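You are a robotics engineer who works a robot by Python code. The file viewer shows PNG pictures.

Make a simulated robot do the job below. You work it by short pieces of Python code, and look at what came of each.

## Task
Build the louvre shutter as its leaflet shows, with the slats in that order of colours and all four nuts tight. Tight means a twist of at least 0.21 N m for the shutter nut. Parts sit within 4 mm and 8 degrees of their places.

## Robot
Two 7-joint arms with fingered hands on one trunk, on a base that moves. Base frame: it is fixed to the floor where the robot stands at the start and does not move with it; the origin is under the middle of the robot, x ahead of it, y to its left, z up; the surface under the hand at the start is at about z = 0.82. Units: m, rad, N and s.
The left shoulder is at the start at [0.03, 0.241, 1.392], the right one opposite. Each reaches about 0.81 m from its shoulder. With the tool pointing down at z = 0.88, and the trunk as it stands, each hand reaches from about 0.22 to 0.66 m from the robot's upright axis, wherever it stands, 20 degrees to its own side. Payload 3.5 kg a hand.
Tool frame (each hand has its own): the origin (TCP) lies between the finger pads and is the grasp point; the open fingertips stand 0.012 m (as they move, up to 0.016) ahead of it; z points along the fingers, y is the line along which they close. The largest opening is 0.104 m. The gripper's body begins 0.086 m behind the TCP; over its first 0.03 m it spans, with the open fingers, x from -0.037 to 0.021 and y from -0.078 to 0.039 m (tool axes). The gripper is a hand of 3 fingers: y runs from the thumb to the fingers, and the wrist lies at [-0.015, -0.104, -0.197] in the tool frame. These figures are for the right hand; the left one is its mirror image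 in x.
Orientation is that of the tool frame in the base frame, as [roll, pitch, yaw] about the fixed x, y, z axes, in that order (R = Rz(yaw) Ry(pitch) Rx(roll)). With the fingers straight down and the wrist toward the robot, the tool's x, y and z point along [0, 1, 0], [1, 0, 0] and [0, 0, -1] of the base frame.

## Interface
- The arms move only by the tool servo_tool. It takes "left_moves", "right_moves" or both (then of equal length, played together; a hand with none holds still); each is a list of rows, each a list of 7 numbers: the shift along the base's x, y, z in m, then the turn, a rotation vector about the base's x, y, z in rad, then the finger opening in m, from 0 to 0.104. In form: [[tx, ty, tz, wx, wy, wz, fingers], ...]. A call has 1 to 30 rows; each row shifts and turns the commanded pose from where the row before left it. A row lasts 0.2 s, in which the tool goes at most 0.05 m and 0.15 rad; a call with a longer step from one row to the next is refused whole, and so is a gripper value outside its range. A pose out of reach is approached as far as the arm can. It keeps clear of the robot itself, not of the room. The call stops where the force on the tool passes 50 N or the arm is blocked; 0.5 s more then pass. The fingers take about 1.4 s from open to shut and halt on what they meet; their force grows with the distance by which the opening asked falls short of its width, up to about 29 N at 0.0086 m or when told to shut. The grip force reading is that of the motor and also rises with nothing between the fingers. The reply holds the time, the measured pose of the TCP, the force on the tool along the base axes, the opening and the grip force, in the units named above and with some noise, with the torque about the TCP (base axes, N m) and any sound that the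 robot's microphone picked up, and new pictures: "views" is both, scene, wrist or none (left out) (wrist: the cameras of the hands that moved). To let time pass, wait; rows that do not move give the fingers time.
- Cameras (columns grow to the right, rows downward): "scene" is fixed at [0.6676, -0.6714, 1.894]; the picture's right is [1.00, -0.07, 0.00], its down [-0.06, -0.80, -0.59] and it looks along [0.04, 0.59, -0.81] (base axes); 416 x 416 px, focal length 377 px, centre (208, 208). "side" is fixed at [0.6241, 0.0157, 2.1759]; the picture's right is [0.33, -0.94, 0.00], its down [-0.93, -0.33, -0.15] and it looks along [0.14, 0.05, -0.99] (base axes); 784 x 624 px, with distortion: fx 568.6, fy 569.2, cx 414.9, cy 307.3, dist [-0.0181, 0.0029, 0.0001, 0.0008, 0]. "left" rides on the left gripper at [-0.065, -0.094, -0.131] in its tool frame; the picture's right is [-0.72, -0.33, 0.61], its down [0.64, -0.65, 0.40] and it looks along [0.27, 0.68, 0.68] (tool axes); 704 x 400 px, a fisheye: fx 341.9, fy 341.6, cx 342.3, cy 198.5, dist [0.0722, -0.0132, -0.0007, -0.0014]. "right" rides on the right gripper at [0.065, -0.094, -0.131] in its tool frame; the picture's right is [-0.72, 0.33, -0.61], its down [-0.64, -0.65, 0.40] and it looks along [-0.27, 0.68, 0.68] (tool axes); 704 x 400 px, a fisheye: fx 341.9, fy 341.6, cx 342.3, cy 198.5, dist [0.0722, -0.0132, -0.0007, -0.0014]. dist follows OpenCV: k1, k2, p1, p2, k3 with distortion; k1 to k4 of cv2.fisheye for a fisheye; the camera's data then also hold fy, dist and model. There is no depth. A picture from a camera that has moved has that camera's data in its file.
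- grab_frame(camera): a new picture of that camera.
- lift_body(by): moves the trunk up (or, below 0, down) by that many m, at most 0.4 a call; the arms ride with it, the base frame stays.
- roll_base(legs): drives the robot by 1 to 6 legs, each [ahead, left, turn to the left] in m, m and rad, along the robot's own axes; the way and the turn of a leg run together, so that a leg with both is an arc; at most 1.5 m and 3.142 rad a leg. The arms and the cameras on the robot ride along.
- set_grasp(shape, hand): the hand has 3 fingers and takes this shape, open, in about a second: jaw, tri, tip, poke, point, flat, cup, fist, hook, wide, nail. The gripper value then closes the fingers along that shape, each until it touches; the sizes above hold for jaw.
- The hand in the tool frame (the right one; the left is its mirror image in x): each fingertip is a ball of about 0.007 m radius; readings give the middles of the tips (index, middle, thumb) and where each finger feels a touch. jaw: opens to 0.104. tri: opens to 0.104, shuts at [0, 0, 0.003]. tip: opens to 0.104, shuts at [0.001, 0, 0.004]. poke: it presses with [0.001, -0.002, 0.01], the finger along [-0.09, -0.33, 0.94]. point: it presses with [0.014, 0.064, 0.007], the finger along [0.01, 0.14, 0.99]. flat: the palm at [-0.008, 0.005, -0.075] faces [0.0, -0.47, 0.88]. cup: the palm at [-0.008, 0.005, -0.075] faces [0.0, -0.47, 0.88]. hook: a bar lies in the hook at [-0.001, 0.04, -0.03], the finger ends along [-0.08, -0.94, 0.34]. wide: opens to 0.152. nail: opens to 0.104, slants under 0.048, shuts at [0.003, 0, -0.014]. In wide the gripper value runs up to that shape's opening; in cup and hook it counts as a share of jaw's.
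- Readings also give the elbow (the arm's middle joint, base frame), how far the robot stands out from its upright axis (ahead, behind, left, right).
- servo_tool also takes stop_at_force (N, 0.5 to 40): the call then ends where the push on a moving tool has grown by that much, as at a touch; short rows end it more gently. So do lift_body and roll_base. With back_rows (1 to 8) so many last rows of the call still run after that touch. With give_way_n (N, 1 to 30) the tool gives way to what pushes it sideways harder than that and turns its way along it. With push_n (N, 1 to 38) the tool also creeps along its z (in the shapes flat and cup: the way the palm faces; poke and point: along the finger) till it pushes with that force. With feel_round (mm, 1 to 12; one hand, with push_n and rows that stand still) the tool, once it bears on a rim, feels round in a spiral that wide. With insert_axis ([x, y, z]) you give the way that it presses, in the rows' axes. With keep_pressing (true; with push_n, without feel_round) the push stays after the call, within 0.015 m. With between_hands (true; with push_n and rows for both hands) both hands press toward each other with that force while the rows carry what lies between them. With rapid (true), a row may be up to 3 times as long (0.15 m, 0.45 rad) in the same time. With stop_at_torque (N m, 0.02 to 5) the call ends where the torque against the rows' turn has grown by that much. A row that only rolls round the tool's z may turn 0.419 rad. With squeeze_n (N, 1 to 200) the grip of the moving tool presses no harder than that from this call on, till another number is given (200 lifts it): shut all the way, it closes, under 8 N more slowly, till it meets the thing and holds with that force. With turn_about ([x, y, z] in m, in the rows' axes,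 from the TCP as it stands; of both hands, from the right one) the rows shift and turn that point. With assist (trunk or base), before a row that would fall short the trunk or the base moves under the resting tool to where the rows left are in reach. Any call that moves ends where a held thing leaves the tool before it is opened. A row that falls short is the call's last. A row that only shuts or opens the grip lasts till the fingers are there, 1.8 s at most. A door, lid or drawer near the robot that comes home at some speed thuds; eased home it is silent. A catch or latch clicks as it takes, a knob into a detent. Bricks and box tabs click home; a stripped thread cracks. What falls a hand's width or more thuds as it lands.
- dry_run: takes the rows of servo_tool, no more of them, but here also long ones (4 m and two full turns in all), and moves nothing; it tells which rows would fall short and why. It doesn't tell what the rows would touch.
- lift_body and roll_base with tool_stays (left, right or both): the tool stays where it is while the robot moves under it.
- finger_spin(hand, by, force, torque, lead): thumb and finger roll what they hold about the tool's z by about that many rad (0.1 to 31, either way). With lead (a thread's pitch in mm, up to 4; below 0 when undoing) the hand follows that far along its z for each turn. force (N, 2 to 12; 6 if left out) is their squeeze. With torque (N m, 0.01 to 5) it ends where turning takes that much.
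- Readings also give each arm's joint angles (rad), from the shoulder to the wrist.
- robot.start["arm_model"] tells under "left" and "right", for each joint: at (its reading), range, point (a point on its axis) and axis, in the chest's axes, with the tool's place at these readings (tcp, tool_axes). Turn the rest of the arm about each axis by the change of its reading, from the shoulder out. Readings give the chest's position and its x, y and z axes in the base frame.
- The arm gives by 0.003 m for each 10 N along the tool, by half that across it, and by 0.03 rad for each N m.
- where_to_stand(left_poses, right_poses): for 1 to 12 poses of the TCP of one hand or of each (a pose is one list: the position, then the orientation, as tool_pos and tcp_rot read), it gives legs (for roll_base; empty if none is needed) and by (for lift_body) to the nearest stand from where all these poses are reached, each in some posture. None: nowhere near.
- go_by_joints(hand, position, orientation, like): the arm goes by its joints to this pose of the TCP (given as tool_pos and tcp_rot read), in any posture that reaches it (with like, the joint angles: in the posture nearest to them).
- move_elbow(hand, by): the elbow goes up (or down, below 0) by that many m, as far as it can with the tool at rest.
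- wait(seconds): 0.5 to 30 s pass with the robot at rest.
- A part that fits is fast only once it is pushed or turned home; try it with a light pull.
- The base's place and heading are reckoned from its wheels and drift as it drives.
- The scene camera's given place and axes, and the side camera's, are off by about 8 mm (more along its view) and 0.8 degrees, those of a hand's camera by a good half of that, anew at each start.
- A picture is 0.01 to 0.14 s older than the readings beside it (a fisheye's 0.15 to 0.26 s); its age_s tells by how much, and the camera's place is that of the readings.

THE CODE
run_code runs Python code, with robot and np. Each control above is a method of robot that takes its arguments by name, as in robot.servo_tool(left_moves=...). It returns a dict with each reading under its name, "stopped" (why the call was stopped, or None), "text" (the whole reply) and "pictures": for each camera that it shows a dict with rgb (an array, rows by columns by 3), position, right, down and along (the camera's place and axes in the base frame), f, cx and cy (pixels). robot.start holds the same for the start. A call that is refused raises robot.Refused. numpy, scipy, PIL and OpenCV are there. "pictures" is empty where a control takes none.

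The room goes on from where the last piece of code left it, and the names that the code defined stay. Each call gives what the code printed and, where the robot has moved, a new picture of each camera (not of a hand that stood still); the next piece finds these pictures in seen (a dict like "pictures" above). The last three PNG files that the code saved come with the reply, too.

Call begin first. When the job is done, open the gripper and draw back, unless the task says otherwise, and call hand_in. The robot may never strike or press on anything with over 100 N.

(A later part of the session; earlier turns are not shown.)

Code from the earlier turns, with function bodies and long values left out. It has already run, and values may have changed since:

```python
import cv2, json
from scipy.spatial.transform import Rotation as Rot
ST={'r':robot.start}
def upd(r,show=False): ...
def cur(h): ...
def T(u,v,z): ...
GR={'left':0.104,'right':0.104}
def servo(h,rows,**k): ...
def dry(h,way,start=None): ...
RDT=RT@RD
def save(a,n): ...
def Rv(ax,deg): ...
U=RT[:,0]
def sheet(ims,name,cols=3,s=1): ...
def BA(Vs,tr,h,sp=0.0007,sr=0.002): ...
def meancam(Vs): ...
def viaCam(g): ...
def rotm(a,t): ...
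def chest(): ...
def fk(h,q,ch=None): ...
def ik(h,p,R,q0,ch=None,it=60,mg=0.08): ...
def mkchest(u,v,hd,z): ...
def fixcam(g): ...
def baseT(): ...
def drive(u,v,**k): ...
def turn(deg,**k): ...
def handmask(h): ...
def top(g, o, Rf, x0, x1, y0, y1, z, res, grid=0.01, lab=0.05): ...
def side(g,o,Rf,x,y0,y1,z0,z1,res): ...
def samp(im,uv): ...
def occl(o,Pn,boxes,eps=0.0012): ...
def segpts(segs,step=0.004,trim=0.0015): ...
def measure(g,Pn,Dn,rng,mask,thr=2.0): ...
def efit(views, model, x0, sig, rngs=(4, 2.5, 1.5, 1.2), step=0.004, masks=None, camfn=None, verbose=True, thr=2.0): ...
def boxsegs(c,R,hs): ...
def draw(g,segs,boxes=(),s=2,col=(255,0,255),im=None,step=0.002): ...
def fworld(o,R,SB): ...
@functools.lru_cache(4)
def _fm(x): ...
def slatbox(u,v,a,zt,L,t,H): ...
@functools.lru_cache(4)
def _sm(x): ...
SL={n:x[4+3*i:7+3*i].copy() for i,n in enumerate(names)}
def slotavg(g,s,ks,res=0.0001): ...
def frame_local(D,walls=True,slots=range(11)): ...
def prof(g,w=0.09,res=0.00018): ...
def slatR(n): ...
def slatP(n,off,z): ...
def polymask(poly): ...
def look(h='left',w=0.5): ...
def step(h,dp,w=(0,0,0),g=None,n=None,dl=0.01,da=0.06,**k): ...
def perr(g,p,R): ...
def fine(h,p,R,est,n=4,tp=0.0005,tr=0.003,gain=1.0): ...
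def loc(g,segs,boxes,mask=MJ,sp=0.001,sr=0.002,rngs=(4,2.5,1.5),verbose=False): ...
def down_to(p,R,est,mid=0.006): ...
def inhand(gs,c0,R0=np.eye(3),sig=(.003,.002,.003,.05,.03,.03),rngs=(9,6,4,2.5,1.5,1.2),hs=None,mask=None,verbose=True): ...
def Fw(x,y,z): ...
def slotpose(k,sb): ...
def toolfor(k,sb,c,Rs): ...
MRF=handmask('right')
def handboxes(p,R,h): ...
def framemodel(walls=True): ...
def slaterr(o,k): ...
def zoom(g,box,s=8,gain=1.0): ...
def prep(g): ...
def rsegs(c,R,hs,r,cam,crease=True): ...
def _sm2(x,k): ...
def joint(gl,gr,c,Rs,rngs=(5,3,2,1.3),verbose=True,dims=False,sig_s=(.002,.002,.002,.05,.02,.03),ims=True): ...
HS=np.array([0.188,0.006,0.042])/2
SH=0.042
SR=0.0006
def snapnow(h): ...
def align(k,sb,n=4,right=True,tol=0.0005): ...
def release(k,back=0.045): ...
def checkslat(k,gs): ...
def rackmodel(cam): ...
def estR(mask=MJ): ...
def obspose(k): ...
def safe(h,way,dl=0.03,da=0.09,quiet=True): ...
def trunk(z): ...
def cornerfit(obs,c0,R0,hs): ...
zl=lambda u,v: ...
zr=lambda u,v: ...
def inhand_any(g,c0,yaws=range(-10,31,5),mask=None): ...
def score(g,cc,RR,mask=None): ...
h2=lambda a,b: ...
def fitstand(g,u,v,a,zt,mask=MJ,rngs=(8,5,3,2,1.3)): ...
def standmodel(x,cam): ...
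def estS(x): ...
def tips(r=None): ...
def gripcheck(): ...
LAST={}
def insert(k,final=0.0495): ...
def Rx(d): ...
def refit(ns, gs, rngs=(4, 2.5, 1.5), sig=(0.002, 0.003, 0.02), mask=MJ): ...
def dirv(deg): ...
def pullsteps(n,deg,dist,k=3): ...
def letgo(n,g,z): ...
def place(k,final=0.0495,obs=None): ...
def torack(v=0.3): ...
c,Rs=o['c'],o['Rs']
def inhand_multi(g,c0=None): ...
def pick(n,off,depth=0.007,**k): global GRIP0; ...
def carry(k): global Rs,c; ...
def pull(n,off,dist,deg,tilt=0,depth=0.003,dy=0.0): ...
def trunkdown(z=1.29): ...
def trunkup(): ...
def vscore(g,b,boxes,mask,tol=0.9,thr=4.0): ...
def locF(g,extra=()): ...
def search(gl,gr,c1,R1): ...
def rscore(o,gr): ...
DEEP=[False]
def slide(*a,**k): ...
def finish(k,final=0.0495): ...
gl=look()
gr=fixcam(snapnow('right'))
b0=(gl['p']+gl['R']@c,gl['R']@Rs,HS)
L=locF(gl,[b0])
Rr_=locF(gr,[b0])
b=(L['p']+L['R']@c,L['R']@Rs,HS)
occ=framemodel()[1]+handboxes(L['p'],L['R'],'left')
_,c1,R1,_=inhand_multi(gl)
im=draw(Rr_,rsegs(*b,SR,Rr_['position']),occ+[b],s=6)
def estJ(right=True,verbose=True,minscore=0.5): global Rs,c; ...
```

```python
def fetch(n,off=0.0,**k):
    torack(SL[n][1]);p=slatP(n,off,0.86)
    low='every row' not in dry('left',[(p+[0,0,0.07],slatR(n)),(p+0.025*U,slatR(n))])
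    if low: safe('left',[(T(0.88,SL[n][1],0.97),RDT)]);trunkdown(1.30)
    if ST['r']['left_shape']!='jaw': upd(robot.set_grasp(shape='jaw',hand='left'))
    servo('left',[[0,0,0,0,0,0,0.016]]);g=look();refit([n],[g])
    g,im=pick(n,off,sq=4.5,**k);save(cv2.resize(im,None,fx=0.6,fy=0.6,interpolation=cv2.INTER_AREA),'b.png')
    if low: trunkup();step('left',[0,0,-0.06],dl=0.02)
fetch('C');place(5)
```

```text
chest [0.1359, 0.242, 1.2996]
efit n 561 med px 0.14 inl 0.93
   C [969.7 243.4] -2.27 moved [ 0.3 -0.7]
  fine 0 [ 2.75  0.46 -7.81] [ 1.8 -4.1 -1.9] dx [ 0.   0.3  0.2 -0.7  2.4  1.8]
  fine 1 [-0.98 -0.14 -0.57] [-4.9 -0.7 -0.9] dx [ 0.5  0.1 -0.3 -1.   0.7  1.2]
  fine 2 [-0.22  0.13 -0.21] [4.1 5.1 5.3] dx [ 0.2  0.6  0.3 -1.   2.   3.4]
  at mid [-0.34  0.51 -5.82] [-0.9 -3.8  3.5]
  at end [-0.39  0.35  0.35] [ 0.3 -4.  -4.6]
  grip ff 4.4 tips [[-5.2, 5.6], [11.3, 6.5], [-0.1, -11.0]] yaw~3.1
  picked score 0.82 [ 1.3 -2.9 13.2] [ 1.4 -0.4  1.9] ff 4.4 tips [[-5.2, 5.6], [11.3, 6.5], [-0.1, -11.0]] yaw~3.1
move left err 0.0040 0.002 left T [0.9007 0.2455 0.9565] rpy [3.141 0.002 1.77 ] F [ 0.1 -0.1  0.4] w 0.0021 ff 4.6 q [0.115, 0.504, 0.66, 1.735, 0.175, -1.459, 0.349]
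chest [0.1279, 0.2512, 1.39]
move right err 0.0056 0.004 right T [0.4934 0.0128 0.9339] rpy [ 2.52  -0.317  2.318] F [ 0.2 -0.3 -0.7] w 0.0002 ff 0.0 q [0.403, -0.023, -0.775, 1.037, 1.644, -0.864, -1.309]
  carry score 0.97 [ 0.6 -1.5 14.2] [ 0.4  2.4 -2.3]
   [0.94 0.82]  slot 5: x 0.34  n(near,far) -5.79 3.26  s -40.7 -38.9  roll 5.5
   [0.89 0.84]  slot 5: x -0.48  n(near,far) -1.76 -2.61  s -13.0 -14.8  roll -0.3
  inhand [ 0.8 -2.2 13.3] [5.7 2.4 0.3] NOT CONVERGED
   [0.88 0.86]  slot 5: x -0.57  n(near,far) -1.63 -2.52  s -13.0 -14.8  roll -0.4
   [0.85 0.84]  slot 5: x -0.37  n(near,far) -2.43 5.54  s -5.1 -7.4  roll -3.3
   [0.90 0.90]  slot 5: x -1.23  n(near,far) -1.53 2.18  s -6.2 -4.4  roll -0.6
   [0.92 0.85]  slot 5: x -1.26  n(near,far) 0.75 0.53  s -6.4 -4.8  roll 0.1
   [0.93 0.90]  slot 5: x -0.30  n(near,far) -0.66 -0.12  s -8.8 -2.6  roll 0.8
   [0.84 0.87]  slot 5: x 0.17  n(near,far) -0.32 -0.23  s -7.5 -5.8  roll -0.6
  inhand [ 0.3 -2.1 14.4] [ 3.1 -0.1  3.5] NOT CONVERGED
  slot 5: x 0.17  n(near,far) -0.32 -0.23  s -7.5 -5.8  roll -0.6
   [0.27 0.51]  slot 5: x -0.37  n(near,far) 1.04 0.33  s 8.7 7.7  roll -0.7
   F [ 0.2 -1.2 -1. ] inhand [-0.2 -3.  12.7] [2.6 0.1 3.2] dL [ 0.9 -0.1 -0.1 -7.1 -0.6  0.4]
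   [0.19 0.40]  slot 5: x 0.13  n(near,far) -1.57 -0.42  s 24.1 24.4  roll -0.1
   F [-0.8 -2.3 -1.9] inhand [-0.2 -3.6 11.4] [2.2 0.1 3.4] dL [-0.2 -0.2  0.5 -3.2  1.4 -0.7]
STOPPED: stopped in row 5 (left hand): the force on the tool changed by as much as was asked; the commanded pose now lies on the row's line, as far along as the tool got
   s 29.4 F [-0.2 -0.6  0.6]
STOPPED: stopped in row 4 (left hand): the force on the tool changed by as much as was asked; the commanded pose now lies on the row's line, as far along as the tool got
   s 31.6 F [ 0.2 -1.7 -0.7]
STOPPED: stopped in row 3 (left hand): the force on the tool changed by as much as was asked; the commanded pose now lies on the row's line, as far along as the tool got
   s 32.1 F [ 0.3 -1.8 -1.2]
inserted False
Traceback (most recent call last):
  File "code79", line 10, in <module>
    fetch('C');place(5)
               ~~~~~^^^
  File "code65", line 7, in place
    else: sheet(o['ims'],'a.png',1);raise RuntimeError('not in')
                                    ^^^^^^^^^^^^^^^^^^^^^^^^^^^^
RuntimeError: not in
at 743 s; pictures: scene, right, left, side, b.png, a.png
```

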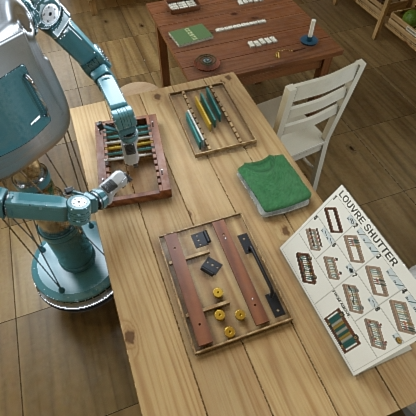

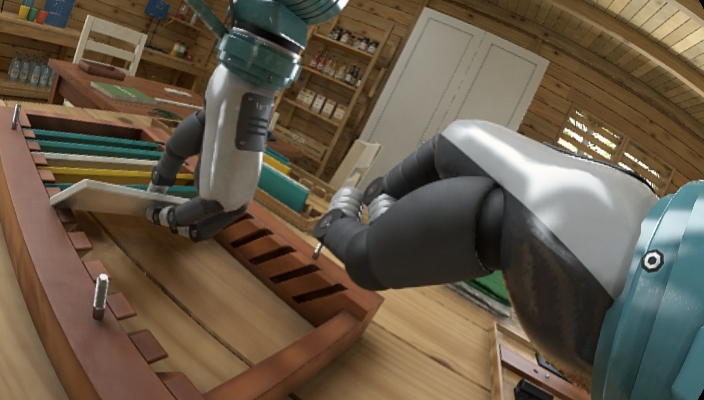

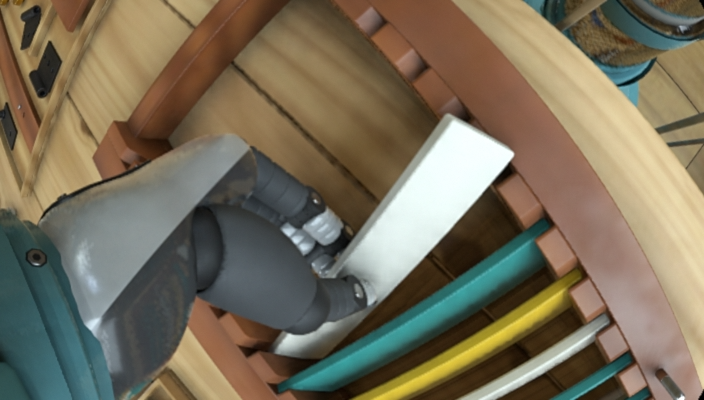

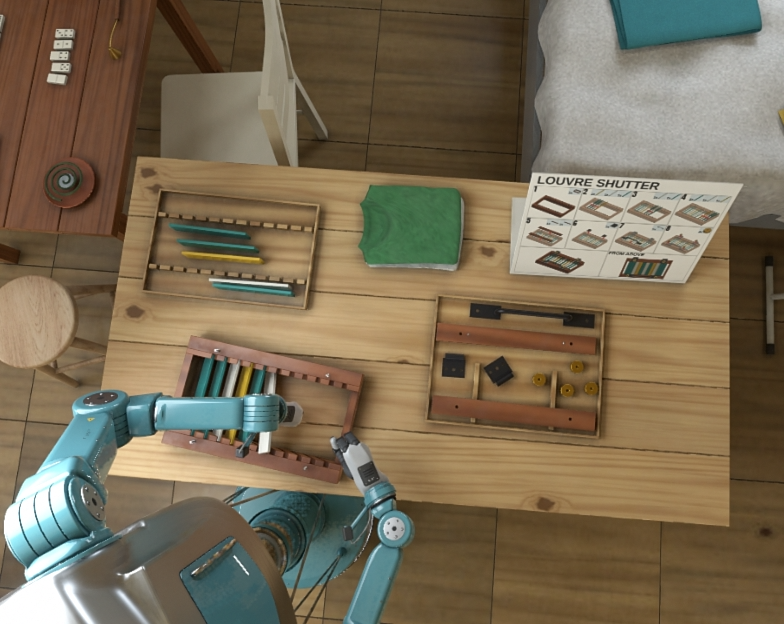

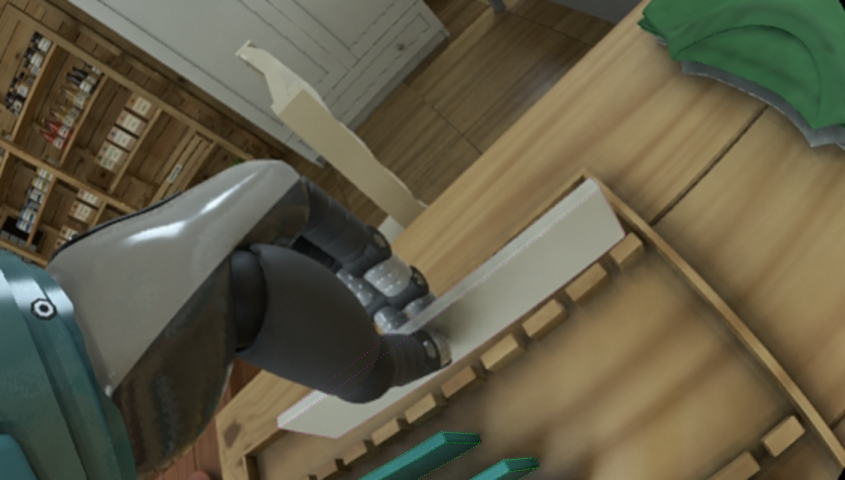

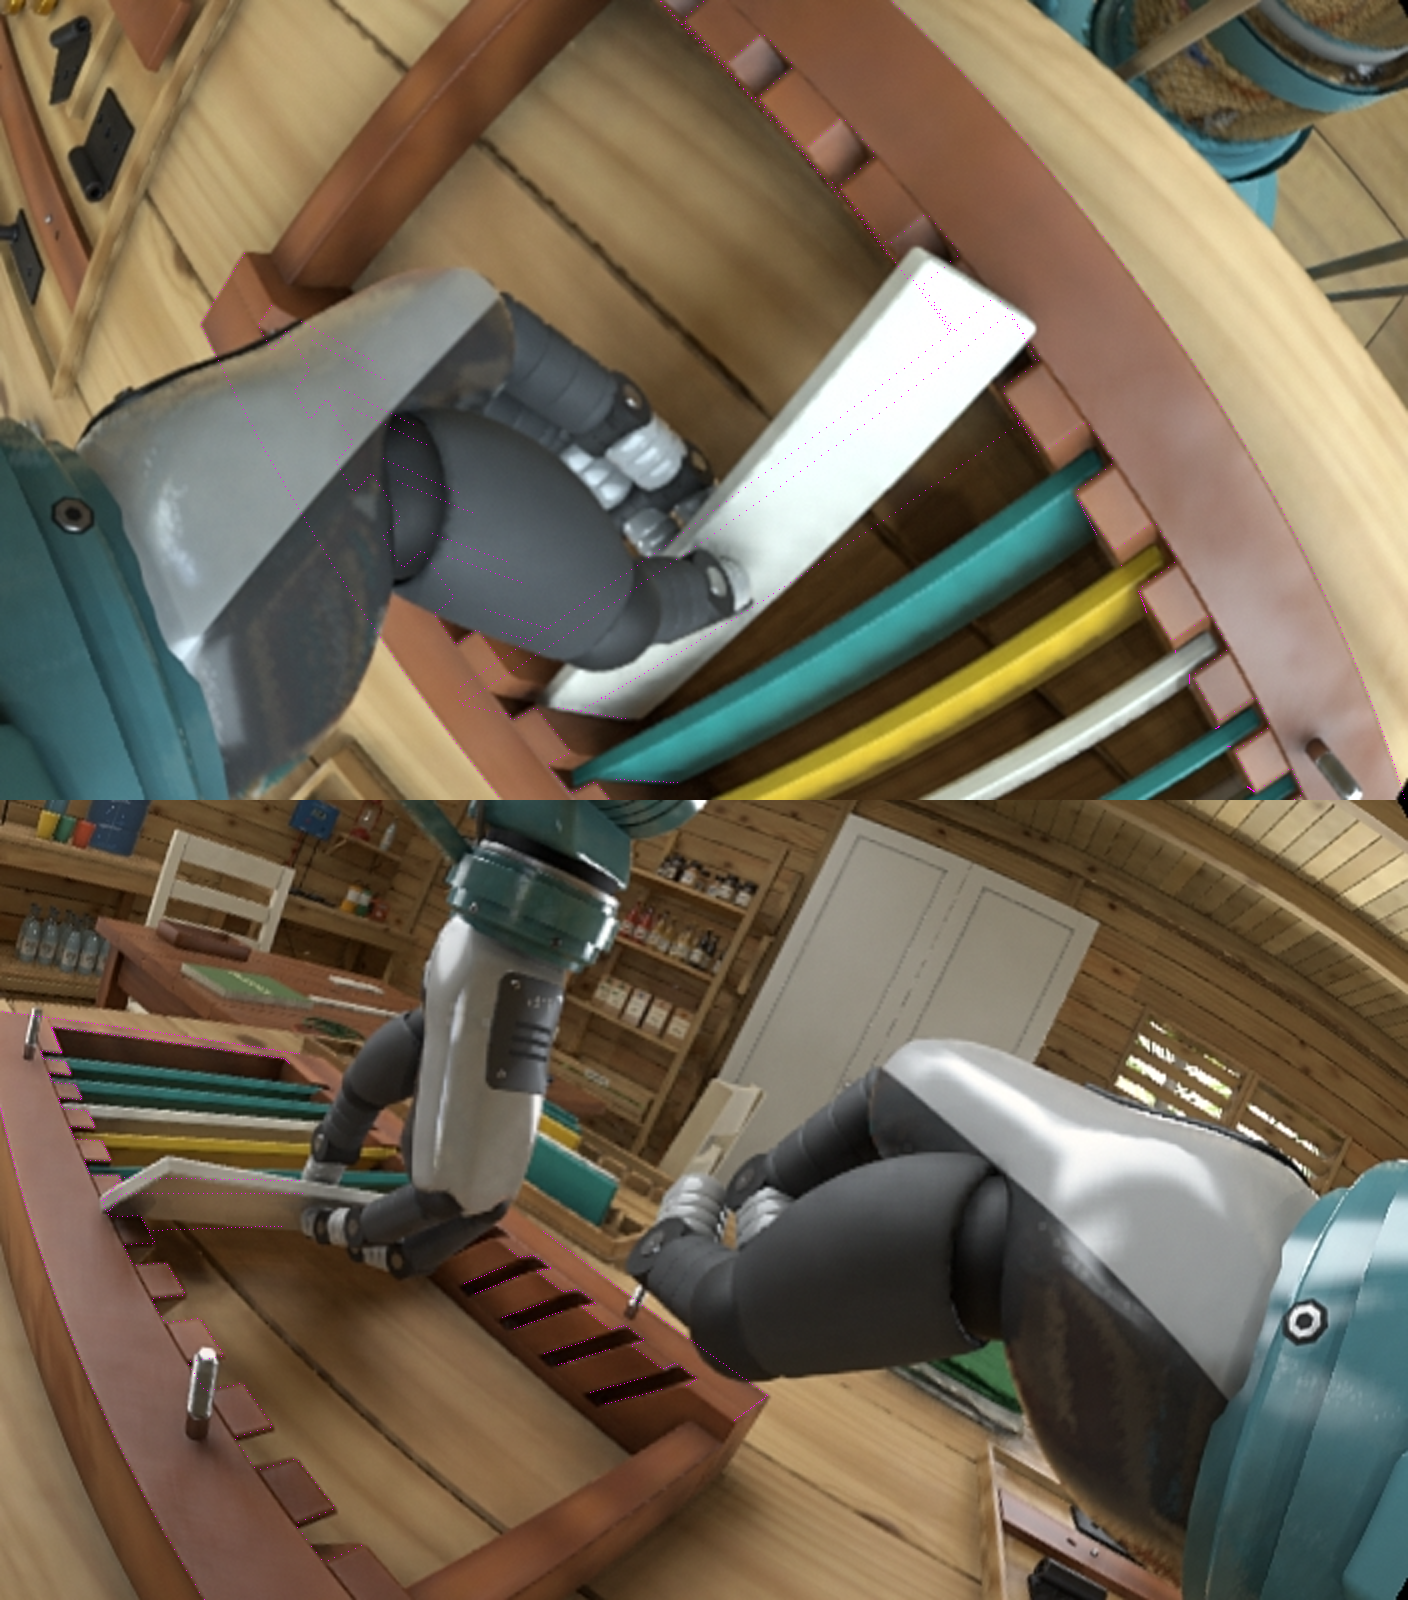

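```python
gl=look();gr=fixcam(snapnow('right'));print(tips(),ST['r']['left_touch'],ST['r']['left_mean force'])
b0=(gl['p']+gl['R']@c,gl['R']@Rs@Rv([0,1,0],-17),HS);gl=locF(gl,[b0]);gr=locF(gr,[b0]);print(gl['dx']*1000,gr['dx']*1000)
best=None
for pt in (-22,-19,-16,16,19,22):
    R0=Rs@Rv([0,1,0],pt);c0=np.array([0,-0.002,0.003])+R0@[0,0,0.009]
    o=joint(gl,gr,c0,R0,rngs=(10,6,4,2.5,1.5),verbose=False,sig_s=(.004,.002,.003,.05,.06,.04),ims=False);s=score(gl,o['c'],o['Rs'])+rscore(o,gr);print(pt,s)
    if best is None or s>best[0]: best=(s,o)
o=joint(gl,gr,best[1]['c'],best[1]['Rs'],rngs=(2.5,1.5));c,Rs=o['c'],o['Rs']
def corners(o,k):
    M,R=slotpose(k,SH/2);p,Rb,_=o['box']
    for s in ((-1,0,1),(-1,0,-1),(1,0,1),(1,0,-1)): print(s,(R.T@(p+Rb@(np.array(s)*HS)-M)*1000).round(1))
corners(o,5);sheet(o['ims'],'a.png',1)
```

```text
ff 4.4 tips [[-6.3, 5.7], [11.3, 6.3], [0.6, -11.8]] yaw~2.0 [[-0.0056, 0.0007, 0.0035], [0.0103, 0.0017, 0.0038], [-0.0002, -0.0057, 0.0041]] [-0.09, 0.93, 2.33]
[ 0.6862 -0.1346  0.2354 -1.9811 -1.5355 -1.1004] [ 0.2996 -1.5092 -0.3311  0.5308  3.8472  0.7631]
-22 1.7802145415091664
-19 1.7702329710468683
-16 1.3737221547778335
16 0.3989776147498618
19 0.4477598908143439
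22 0.3213165969236881
efit n 1163 med px 0.21 inl 0.80
  inhand c [-3.56 -3.    8.52] rot [  4.55 -19.78   2.66] sd [0.04 0.06 0.08 1.26 1.02 0.9 ] dL [ 0.   0.2  0.  -1.9  0.8  0.2] dR [ 0.   0.  -0.1  0.2 -0.3 -0. ] 
(-1, 0, 1) [-98.5   0.1  -4.2]
(-1, 0, -1) [-84.2   1.4 -43.7]
(1, 0, 1) [78.2 -0.9 59.8]
(1, 0, -1) [92.5  0.3 20.3]
at 743 s; pictures: scene, side, a.png
```

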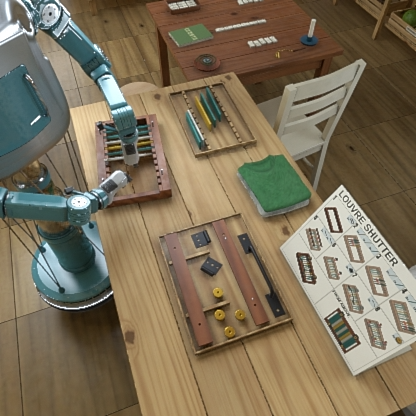

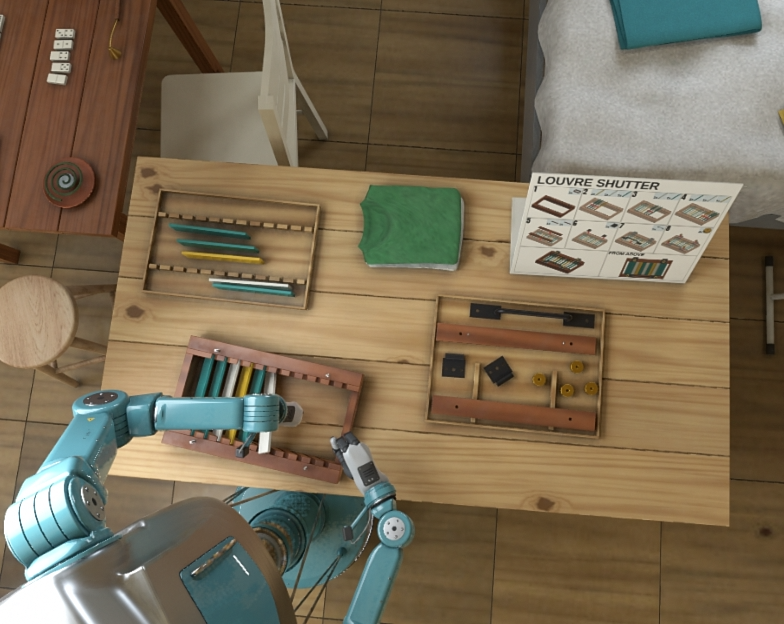

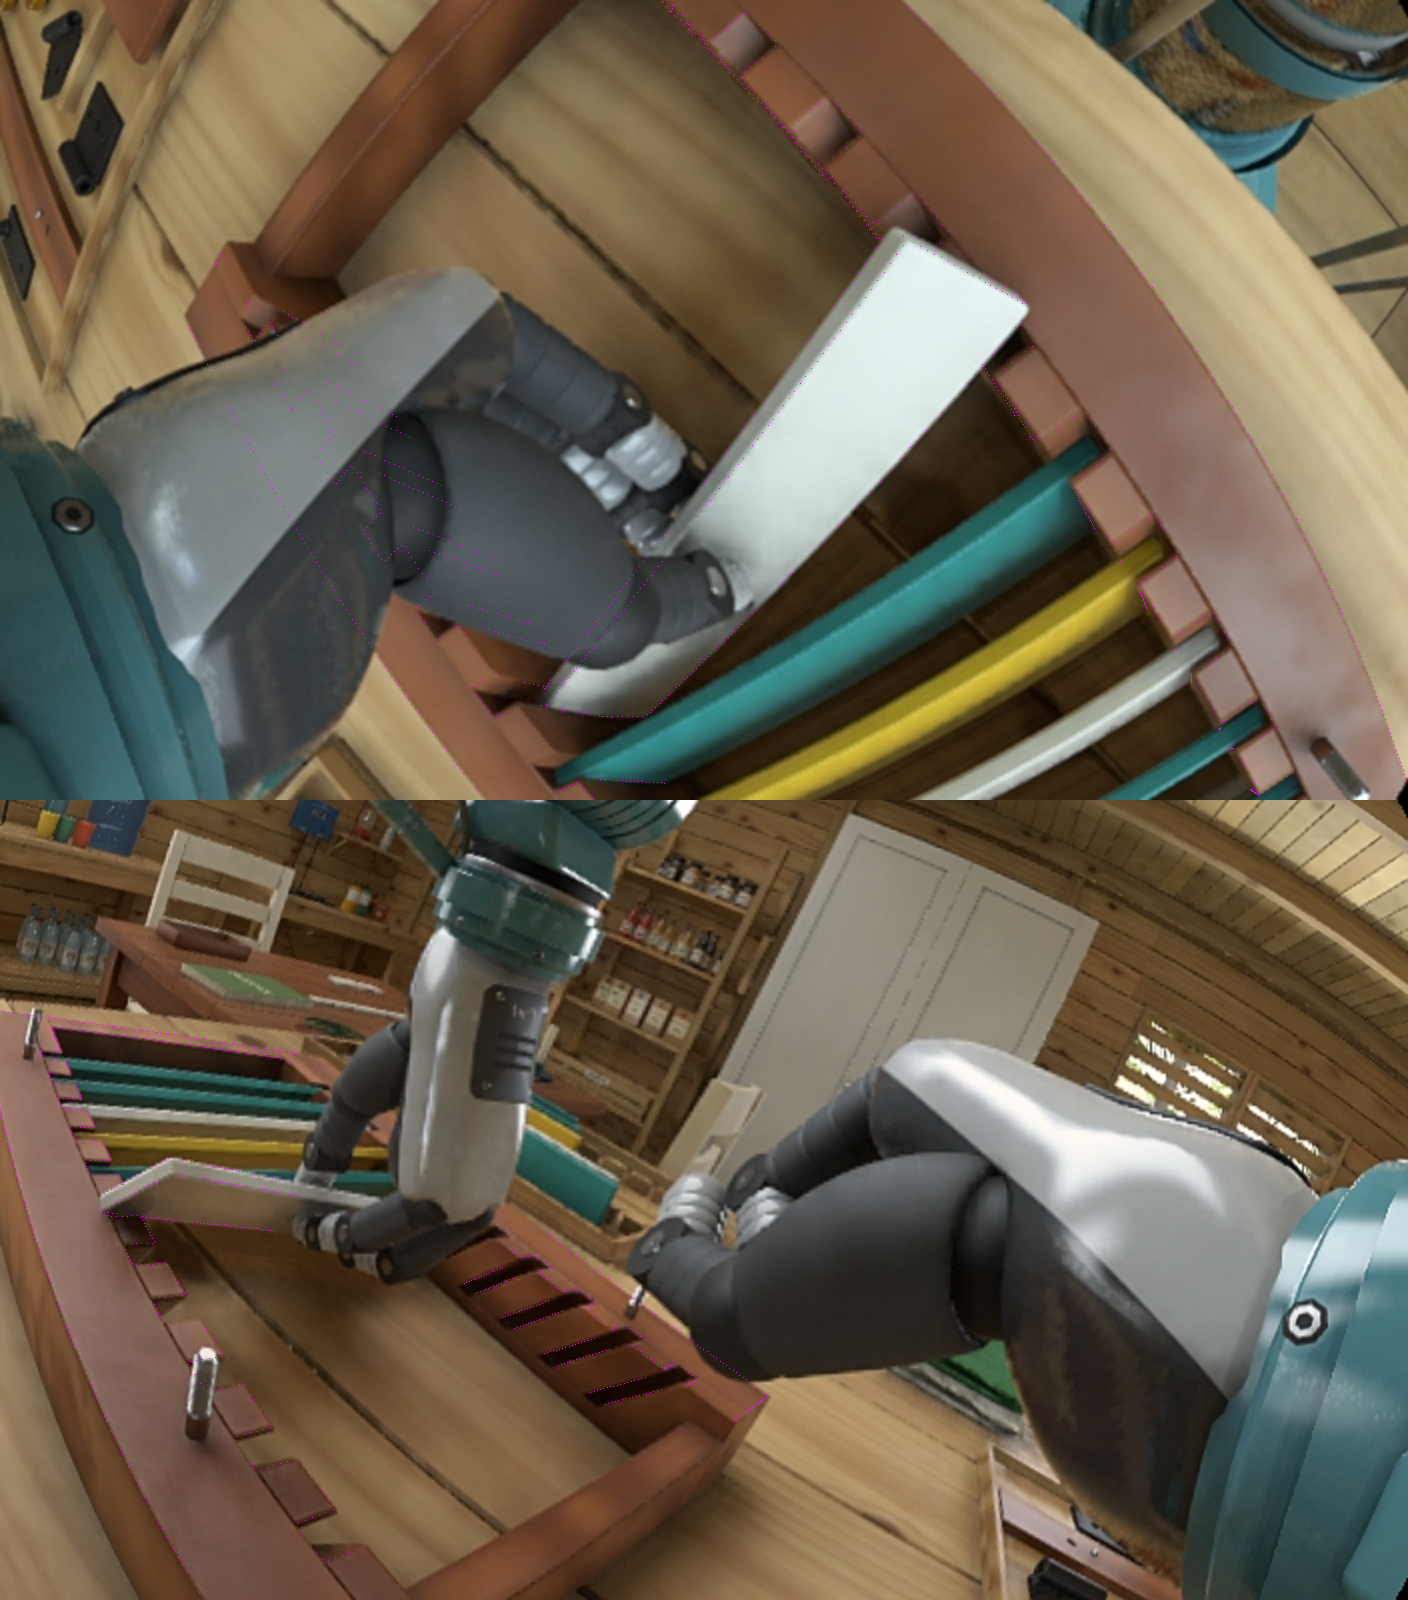

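```python
import inspect
import types
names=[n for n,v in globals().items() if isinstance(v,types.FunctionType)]
print(names)
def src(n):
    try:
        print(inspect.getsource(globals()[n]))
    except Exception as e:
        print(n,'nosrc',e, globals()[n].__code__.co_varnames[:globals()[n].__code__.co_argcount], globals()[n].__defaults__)
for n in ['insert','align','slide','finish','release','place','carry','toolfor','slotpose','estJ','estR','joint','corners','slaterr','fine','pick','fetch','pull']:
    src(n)
```

```text
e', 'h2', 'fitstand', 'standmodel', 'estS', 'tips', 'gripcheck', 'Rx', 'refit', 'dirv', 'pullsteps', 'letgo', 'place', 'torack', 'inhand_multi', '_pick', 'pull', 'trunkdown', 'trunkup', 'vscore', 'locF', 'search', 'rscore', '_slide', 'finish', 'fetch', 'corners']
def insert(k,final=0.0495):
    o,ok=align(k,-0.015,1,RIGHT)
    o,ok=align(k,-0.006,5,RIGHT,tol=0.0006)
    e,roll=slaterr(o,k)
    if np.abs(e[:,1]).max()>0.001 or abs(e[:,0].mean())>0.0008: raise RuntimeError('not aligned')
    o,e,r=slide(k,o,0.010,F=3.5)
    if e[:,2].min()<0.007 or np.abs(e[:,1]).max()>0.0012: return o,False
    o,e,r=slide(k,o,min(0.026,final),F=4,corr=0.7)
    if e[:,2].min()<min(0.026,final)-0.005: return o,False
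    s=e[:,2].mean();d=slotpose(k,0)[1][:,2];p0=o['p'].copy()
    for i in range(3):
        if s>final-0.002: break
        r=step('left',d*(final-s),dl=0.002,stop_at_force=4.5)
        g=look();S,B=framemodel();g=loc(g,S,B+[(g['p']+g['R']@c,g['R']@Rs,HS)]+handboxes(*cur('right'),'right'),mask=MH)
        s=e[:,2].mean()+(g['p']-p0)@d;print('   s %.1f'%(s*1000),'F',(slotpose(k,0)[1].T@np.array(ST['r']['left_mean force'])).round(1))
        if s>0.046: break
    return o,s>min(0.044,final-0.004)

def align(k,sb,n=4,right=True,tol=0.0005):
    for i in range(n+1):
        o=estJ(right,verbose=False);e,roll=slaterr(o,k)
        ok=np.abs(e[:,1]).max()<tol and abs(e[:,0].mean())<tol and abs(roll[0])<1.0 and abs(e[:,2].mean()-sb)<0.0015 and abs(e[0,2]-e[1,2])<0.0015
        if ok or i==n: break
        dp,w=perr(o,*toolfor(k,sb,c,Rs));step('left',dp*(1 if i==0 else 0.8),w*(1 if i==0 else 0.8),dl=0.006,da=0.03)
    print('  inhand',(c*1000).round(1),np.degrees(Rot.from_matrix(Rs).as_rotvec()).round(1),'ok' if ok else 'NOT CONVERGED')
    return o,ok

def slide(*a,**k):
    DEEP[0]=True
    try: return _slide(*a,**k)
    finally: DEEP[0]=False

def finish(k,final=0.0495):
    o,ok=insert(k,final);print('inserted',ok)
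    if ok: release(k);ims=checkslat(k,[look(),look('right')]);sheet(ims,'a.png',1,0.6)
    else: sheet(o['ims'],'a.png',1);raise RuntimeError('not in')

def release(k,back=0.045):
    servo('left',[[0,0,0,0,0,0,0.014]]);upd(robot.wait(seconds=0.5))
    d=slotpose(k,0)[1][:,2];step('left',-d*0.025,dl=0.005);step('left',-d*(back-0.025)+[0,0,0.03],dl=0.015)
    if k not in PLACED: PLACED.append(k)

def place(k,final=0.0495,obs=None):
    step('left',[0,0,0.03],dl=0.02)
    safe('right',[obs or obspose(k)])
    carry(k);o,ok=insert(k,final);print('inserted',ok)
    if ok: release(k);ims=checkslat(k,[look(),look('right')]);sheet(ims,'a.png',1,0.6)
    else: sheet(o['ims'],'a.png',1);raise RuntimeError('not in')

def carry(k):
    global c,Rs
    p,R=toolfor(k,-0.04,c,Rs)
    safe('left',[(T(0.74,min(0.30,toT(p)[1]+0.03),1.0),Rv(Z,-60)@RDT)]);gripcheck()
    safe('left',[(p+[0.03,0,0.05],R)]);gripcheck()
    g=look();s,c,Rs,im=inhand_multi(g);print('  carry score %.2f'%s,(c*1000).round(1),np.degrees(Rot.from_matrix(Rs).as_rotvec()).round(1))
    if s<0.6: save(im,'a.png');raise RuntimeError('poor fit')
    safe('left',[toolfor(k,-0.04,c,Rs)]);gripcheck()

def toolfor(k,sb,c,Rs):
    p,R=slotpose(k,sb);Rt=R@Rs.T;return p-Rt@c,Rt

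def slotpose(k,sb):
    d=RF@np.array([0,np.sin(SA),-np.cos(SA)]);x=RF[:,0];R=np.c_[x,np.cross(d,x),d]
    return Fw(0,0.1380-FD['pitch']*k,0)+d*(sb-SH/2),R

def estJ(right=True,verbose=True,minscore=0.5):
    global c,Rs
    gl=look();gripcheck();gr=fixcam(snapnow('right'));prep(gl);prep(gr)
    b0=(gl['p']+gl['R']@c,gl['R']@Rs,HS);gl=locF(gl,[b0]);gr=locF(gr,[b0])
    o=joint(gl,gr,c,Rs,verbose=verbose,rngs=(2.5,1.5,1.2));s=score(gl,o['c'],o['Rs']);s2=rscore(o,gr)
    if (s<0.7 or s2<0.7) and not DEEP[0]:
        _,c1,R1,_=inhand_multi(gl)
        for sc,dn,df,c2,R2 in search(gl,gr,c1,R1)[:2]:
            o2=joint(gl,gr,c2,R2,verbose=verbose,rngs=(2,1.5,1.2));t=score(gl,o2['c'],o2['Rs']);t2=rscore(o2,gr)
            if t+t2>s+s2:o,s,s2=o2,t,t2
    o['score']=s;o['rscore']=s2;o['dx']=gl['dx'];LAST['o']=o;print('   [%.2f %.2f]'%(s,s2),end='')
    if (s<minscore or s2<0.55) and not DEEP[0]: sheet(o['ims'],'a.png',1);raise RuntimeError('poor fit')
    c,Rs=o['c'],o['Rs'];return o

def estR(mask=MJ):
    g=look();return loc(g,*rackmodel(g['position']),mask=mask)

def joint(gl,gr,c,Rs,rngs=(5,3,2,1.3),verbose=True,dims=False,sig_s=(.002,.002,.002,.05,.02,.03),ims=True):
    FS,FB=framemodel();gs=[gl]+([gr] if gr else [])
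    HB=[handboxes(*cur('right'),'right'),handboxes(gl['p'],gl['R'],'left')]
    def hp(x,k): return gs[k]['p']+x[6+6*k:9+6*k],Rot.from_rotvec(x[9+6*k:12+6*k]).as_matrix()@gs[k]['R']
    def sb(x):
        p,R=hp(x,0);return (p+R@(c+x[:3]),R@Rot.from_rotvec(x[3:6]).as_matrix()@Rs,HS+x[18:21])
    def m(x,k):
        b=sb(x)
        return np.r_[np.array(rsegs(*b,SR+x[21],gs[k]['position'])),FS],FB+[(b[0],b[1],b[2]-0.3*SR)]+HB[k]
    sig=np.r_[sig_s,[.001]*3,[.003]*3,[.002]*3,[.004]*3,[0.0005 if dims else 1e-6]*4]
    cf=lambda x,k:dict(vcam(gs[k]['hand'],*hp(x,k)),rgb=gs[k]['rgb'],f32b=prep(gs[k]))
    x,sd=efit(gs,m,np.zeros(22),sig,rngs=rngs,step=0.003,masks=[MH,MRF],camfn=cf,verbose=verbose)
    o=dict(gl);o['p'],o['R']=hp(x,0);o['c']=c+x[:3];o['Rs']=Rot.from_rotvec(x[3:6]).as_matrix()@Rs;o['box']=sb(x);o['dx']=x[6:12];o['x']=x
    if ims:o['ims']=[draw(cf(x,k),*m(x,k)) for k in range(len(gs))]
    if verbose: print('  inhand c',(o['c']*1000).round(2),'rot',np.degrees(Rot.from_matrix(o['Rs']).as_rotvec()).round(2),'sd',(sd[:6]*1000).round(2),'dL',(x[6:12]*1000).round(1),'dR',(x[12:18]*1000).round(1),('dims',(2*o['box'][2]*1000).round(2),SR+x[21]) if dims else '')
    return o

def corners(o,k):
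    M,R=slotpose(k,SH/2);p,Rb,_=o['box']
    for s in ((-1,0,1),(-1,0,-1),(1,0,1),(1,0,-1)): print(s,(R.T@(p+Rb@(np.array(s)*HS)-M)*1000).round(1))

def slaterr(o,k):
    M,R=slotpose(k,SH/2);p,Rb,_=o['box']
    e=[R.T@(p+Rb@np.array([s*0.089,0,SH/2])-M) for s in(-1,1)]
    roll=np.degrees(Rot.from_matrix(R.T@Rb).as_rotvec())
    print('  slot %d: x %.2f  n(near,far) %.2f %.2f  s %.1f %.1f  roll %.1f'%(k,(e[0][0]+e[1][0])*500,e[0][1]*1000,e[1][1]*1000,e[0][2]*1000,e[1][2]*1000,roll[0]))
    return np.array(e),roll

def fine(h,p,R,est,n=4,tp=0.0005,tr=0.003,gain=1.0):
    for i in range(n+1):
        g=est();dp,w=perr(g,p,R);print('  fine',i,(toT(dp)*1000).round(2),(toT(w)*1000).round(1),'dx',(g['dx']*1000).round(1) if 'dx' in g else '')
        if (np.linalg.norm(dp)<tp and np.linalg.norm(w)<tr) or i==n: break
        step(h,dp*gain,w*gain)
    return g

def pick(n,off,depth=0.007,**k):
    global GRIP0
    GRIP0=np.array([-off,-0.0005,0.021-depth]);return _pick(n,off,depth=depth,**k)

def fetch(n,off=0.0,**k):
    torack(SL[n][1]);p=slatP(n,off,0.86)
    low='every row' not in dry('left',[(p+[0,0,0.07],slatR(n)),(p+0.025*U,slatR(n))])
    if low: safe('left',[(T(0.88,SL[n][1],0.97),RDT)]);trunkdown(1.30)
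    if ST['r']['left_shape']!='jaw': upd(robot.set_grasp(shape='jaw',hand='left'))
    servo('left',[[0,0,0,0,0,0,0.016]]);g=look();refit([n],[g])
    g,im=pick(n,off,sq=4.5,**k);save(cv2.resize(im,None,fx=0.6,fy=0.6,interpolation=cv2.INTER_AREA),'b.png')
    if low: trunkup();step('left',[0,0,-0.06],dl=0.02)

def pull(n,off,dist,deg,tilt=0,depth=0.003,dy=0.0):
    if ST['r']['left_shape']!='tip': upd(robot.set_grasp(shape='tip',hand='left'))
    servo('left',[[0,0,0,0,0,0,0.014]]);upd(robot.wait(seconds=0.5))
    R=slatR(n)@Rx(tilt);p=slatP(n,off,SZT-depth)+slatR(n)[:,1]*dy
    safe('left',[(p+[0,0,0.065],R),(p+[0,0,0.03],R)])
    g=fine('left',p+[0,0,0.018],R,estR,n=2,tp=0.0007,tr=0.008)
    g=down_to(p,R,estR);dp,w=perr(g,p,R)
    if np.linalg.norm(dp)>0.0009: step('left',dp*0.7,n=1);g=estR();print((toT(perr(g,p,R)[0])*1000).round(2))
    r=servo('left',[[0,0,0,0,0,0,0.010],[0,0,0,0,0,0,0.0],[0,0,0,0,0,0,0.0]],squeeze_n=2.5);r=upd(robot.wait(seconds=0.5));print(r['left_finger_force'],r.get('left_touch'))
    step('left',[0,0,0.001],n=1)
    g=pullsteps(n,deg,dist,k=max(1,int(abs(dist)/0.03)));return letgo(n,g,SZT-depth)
at 743 s; pictures: none, as the robot has not moved
```

```python
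DEEP[0]=True
o=estJ(verbose=True);DEEP[0]=False
corners(o,5)
sheet(o['ims'],'a.png',1)
print(ST['r']['text'][:1500])
```

```text
efit n 1154 med px 0.20 inl 0.84
  inhand c [-3.52 -2.83  8.77] rot [  4.74 -19.64   2.56] sd [0.04 0.06 0.08 1.29 1.05 0.94] dL [ 0.1  0.3  0.2 -0.8  2.7 -0.1] dR [-0.  -0.  -0.1  0.3 -0.3 -0.1] 
   [0.87 0.93](-1, 0, 1) [-98.4  -0.2  -3.8]
(-1, 0, -1) [-84.1   1.2 -43.3]
(1, 0, 1) [78.4 -1.3 60.1]
(1, 0, -1) [92.7  0.1 20.7]
t: 743.8
left_tool_pos: [0.4746, 0.3202, 0.8648]
left_tcp_rot: [-2.481, -0.032, 0.155]
left_force: [0.2, 0.9, 2.5]
left_mean force: [0.28, 0.91, 1.89]
left_moment: [0.02, -0.02, 0.03]
left_gripper_width: 0.002
left_finger_force: 4.8
left_shape: jaw
left_fingertips: [[-0.0063, 0.0057, 0.0042], [0.0113, 0.0063, 0.004], [0.0006, -0.0118, 0.0026]]
left_touch: [[-0.0058, 0.0008, 0.0039], [0.0107, 0.0022, 0.0039], [0.0003, -0.006, 0.0037]]
left_joint angles: [-0.155, 0.555, -0.386, 1.923, 0.389, -1.527, -0.176]
left_elbow: [0.3891, 0.5408, 1.1261]
right_tool_pos: [0.473, 0.1401, 0.9339]
right_tcp_rot: [2.522, -0.315, 2.315]
right_force: [0.4, 0.4, -0.9]
right_mean force: [-0.12, -0.09, -0.13]
right_moment: [0.0, -0.02, 0.06]
right_gripper_width: 0.0002
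right_finger_force: 0.1
right_shape: fist
right_fingertips: [[0.0056, -0.0057, -0.0582], [-0.0101, -0.0071, -0.0565], [0.0194, 0.0182, -0.0201]]
right_joint angles: [0.403, -0.019, -0.777, 1.044, 1.639, -0.86, -1.3]
right_elbow: [0.094, -0.0094, 1.1179]
trunk travel left (down, up): [-0.483, 0.271]
robot x, y, heading: [0.1196, 0.2585, -0.735]
stands out: [0.412, 0.24, 0.464, 0.304]
chest position: [0.1262, 0.25, 1.3889]
chest axes: [[0.7421, -0.6698, -0.0275], [0.67, 0.7424, 0.0], [0.0204, -0.0184, 0.9996]]
stops so far: 1
at 744 s; pictures: scene, side, a.png
```

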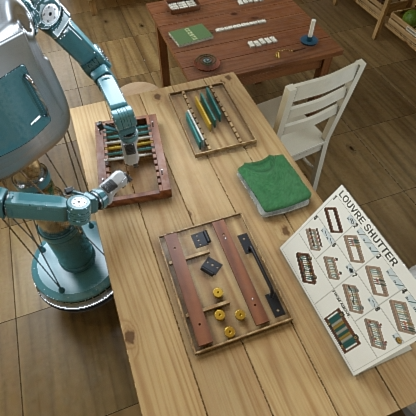

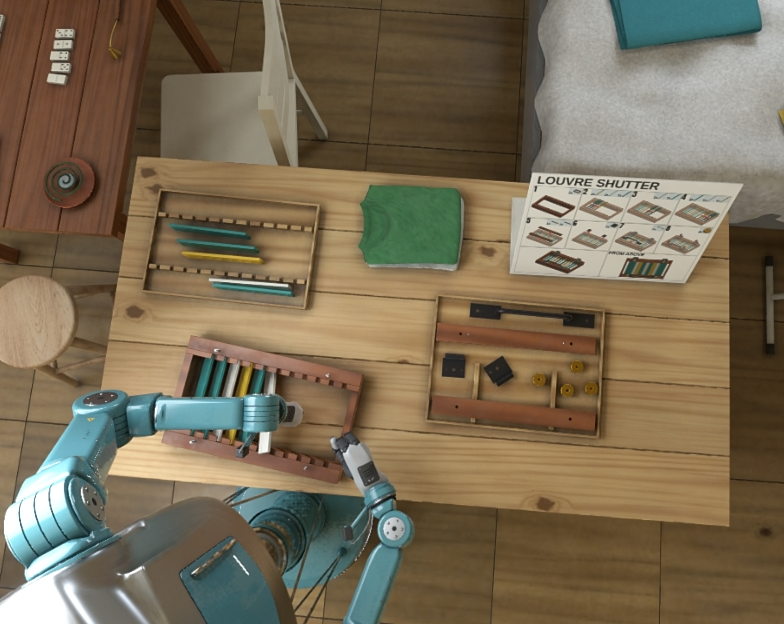

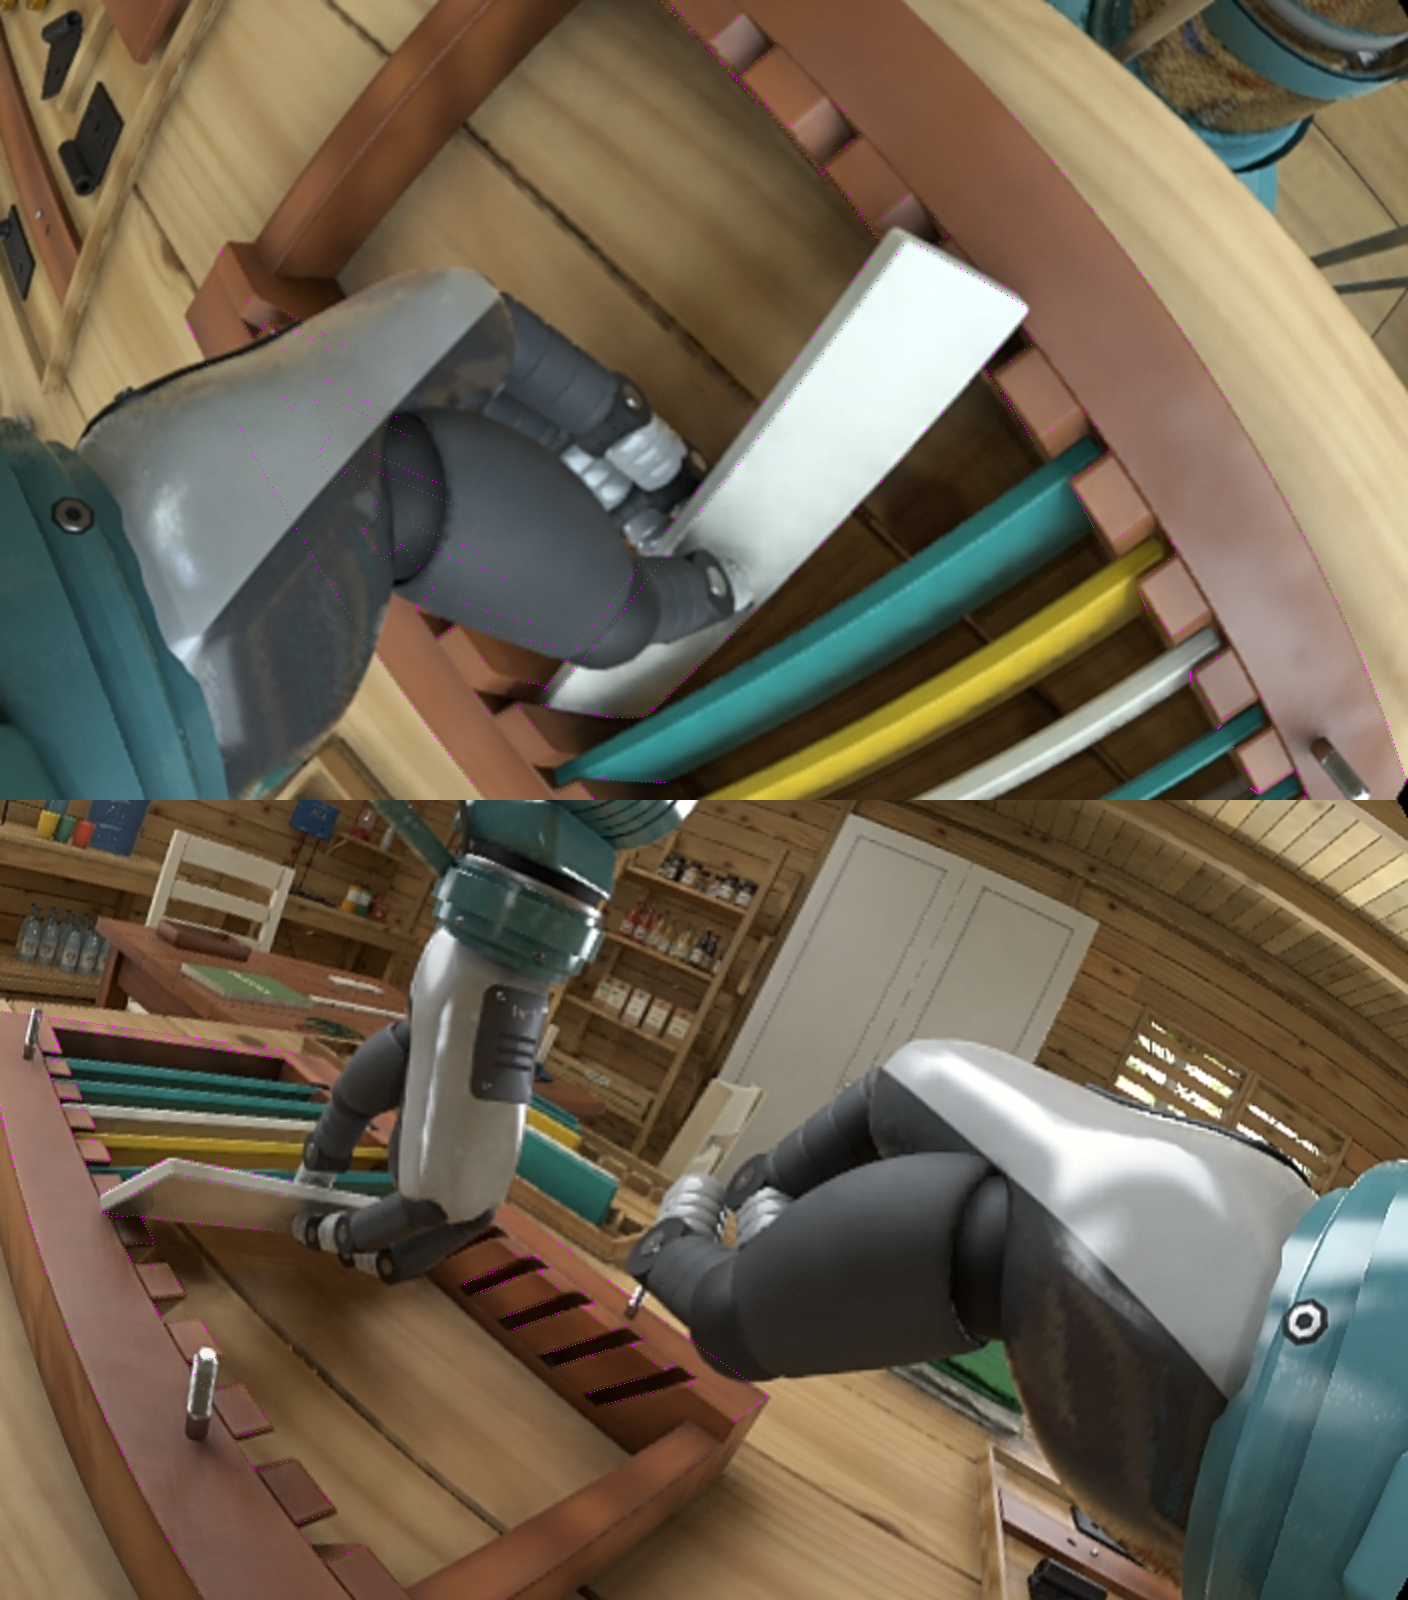

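```python
def rot_about(h,P,axis,deg,shift=np.zeros(3),n=8,**k):
    p0,R0=cur(h);rows=[];pp=p0.copy()
    for i in range(1,n+1):
        Ri=Rv(axis,deg*i/n);pi=P+Ri@(p0-P)+np.array(shift)*min(1,i/2)
        rows.append(list(pi-pp)+list(np.array(axis)/np.linalg.norm(axis)*np.radians(deg)/n)+[GR[h]]);pp=pi
    t=robot.dry_run(**{h+'_moves':rows})['text']
    if 'every row' not in t: raise RuntimeError(t)
    return servo(h,rows,**k)
M,Rk=slotpose(5,SH/2);p,Rb,_=o['box'];P=p+Rb@(np.array([-1,0,1])*HS)
print(np.degrees(Rot.from_matrix(Rk.T@Rb).as_rotvec()))
r=rot_about('left',P,Rk[:,1],10,Rk@np.array([-0.001,0,-0.003]),n=8,stop_at_force=4);print(r['stopped'])
DEEP[0]=True
o=estJ(verbose=True);DEEP[0]=False
corners(o,5);print(tips(),ST['r']['left_mean force'])
sheet(o['ims'],'a.png',1,0.7)
```

```text
[  1.8798 -19.892   -0.0143]
None
efit n 1028 med px 0.18 inl 0.85
  inhand c [-3.78 -1.92  9.06] rot [  2.59 -20.38   1.68] sd [0.04 0.06 0.08 1.35 0.98 0.79] dL [ 0.   0.   0.  -2.2  0.   0.2] dR [ 0.1 -0.2 -0.4  1.5 -1.6  0.4] 
   [0.84 0.98](-1, 0, 1) [-101.2    2.4   -8. ]
(-1, 0, -1) [-93.5   2.1 -49.3]
(1, 0, 1) [83.6 -0.6 26.4]
(1, 0, -1) [ 91.3  -0.9 -14.8]
ff 4.5 tips [[-5.7, 7.0], [11.5, 8.1], [0.4, -11.2]] yaw~3.7 [0.04, -0.17, -0.63]
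at 746 s; pictures: scene, left, side, a.png
```

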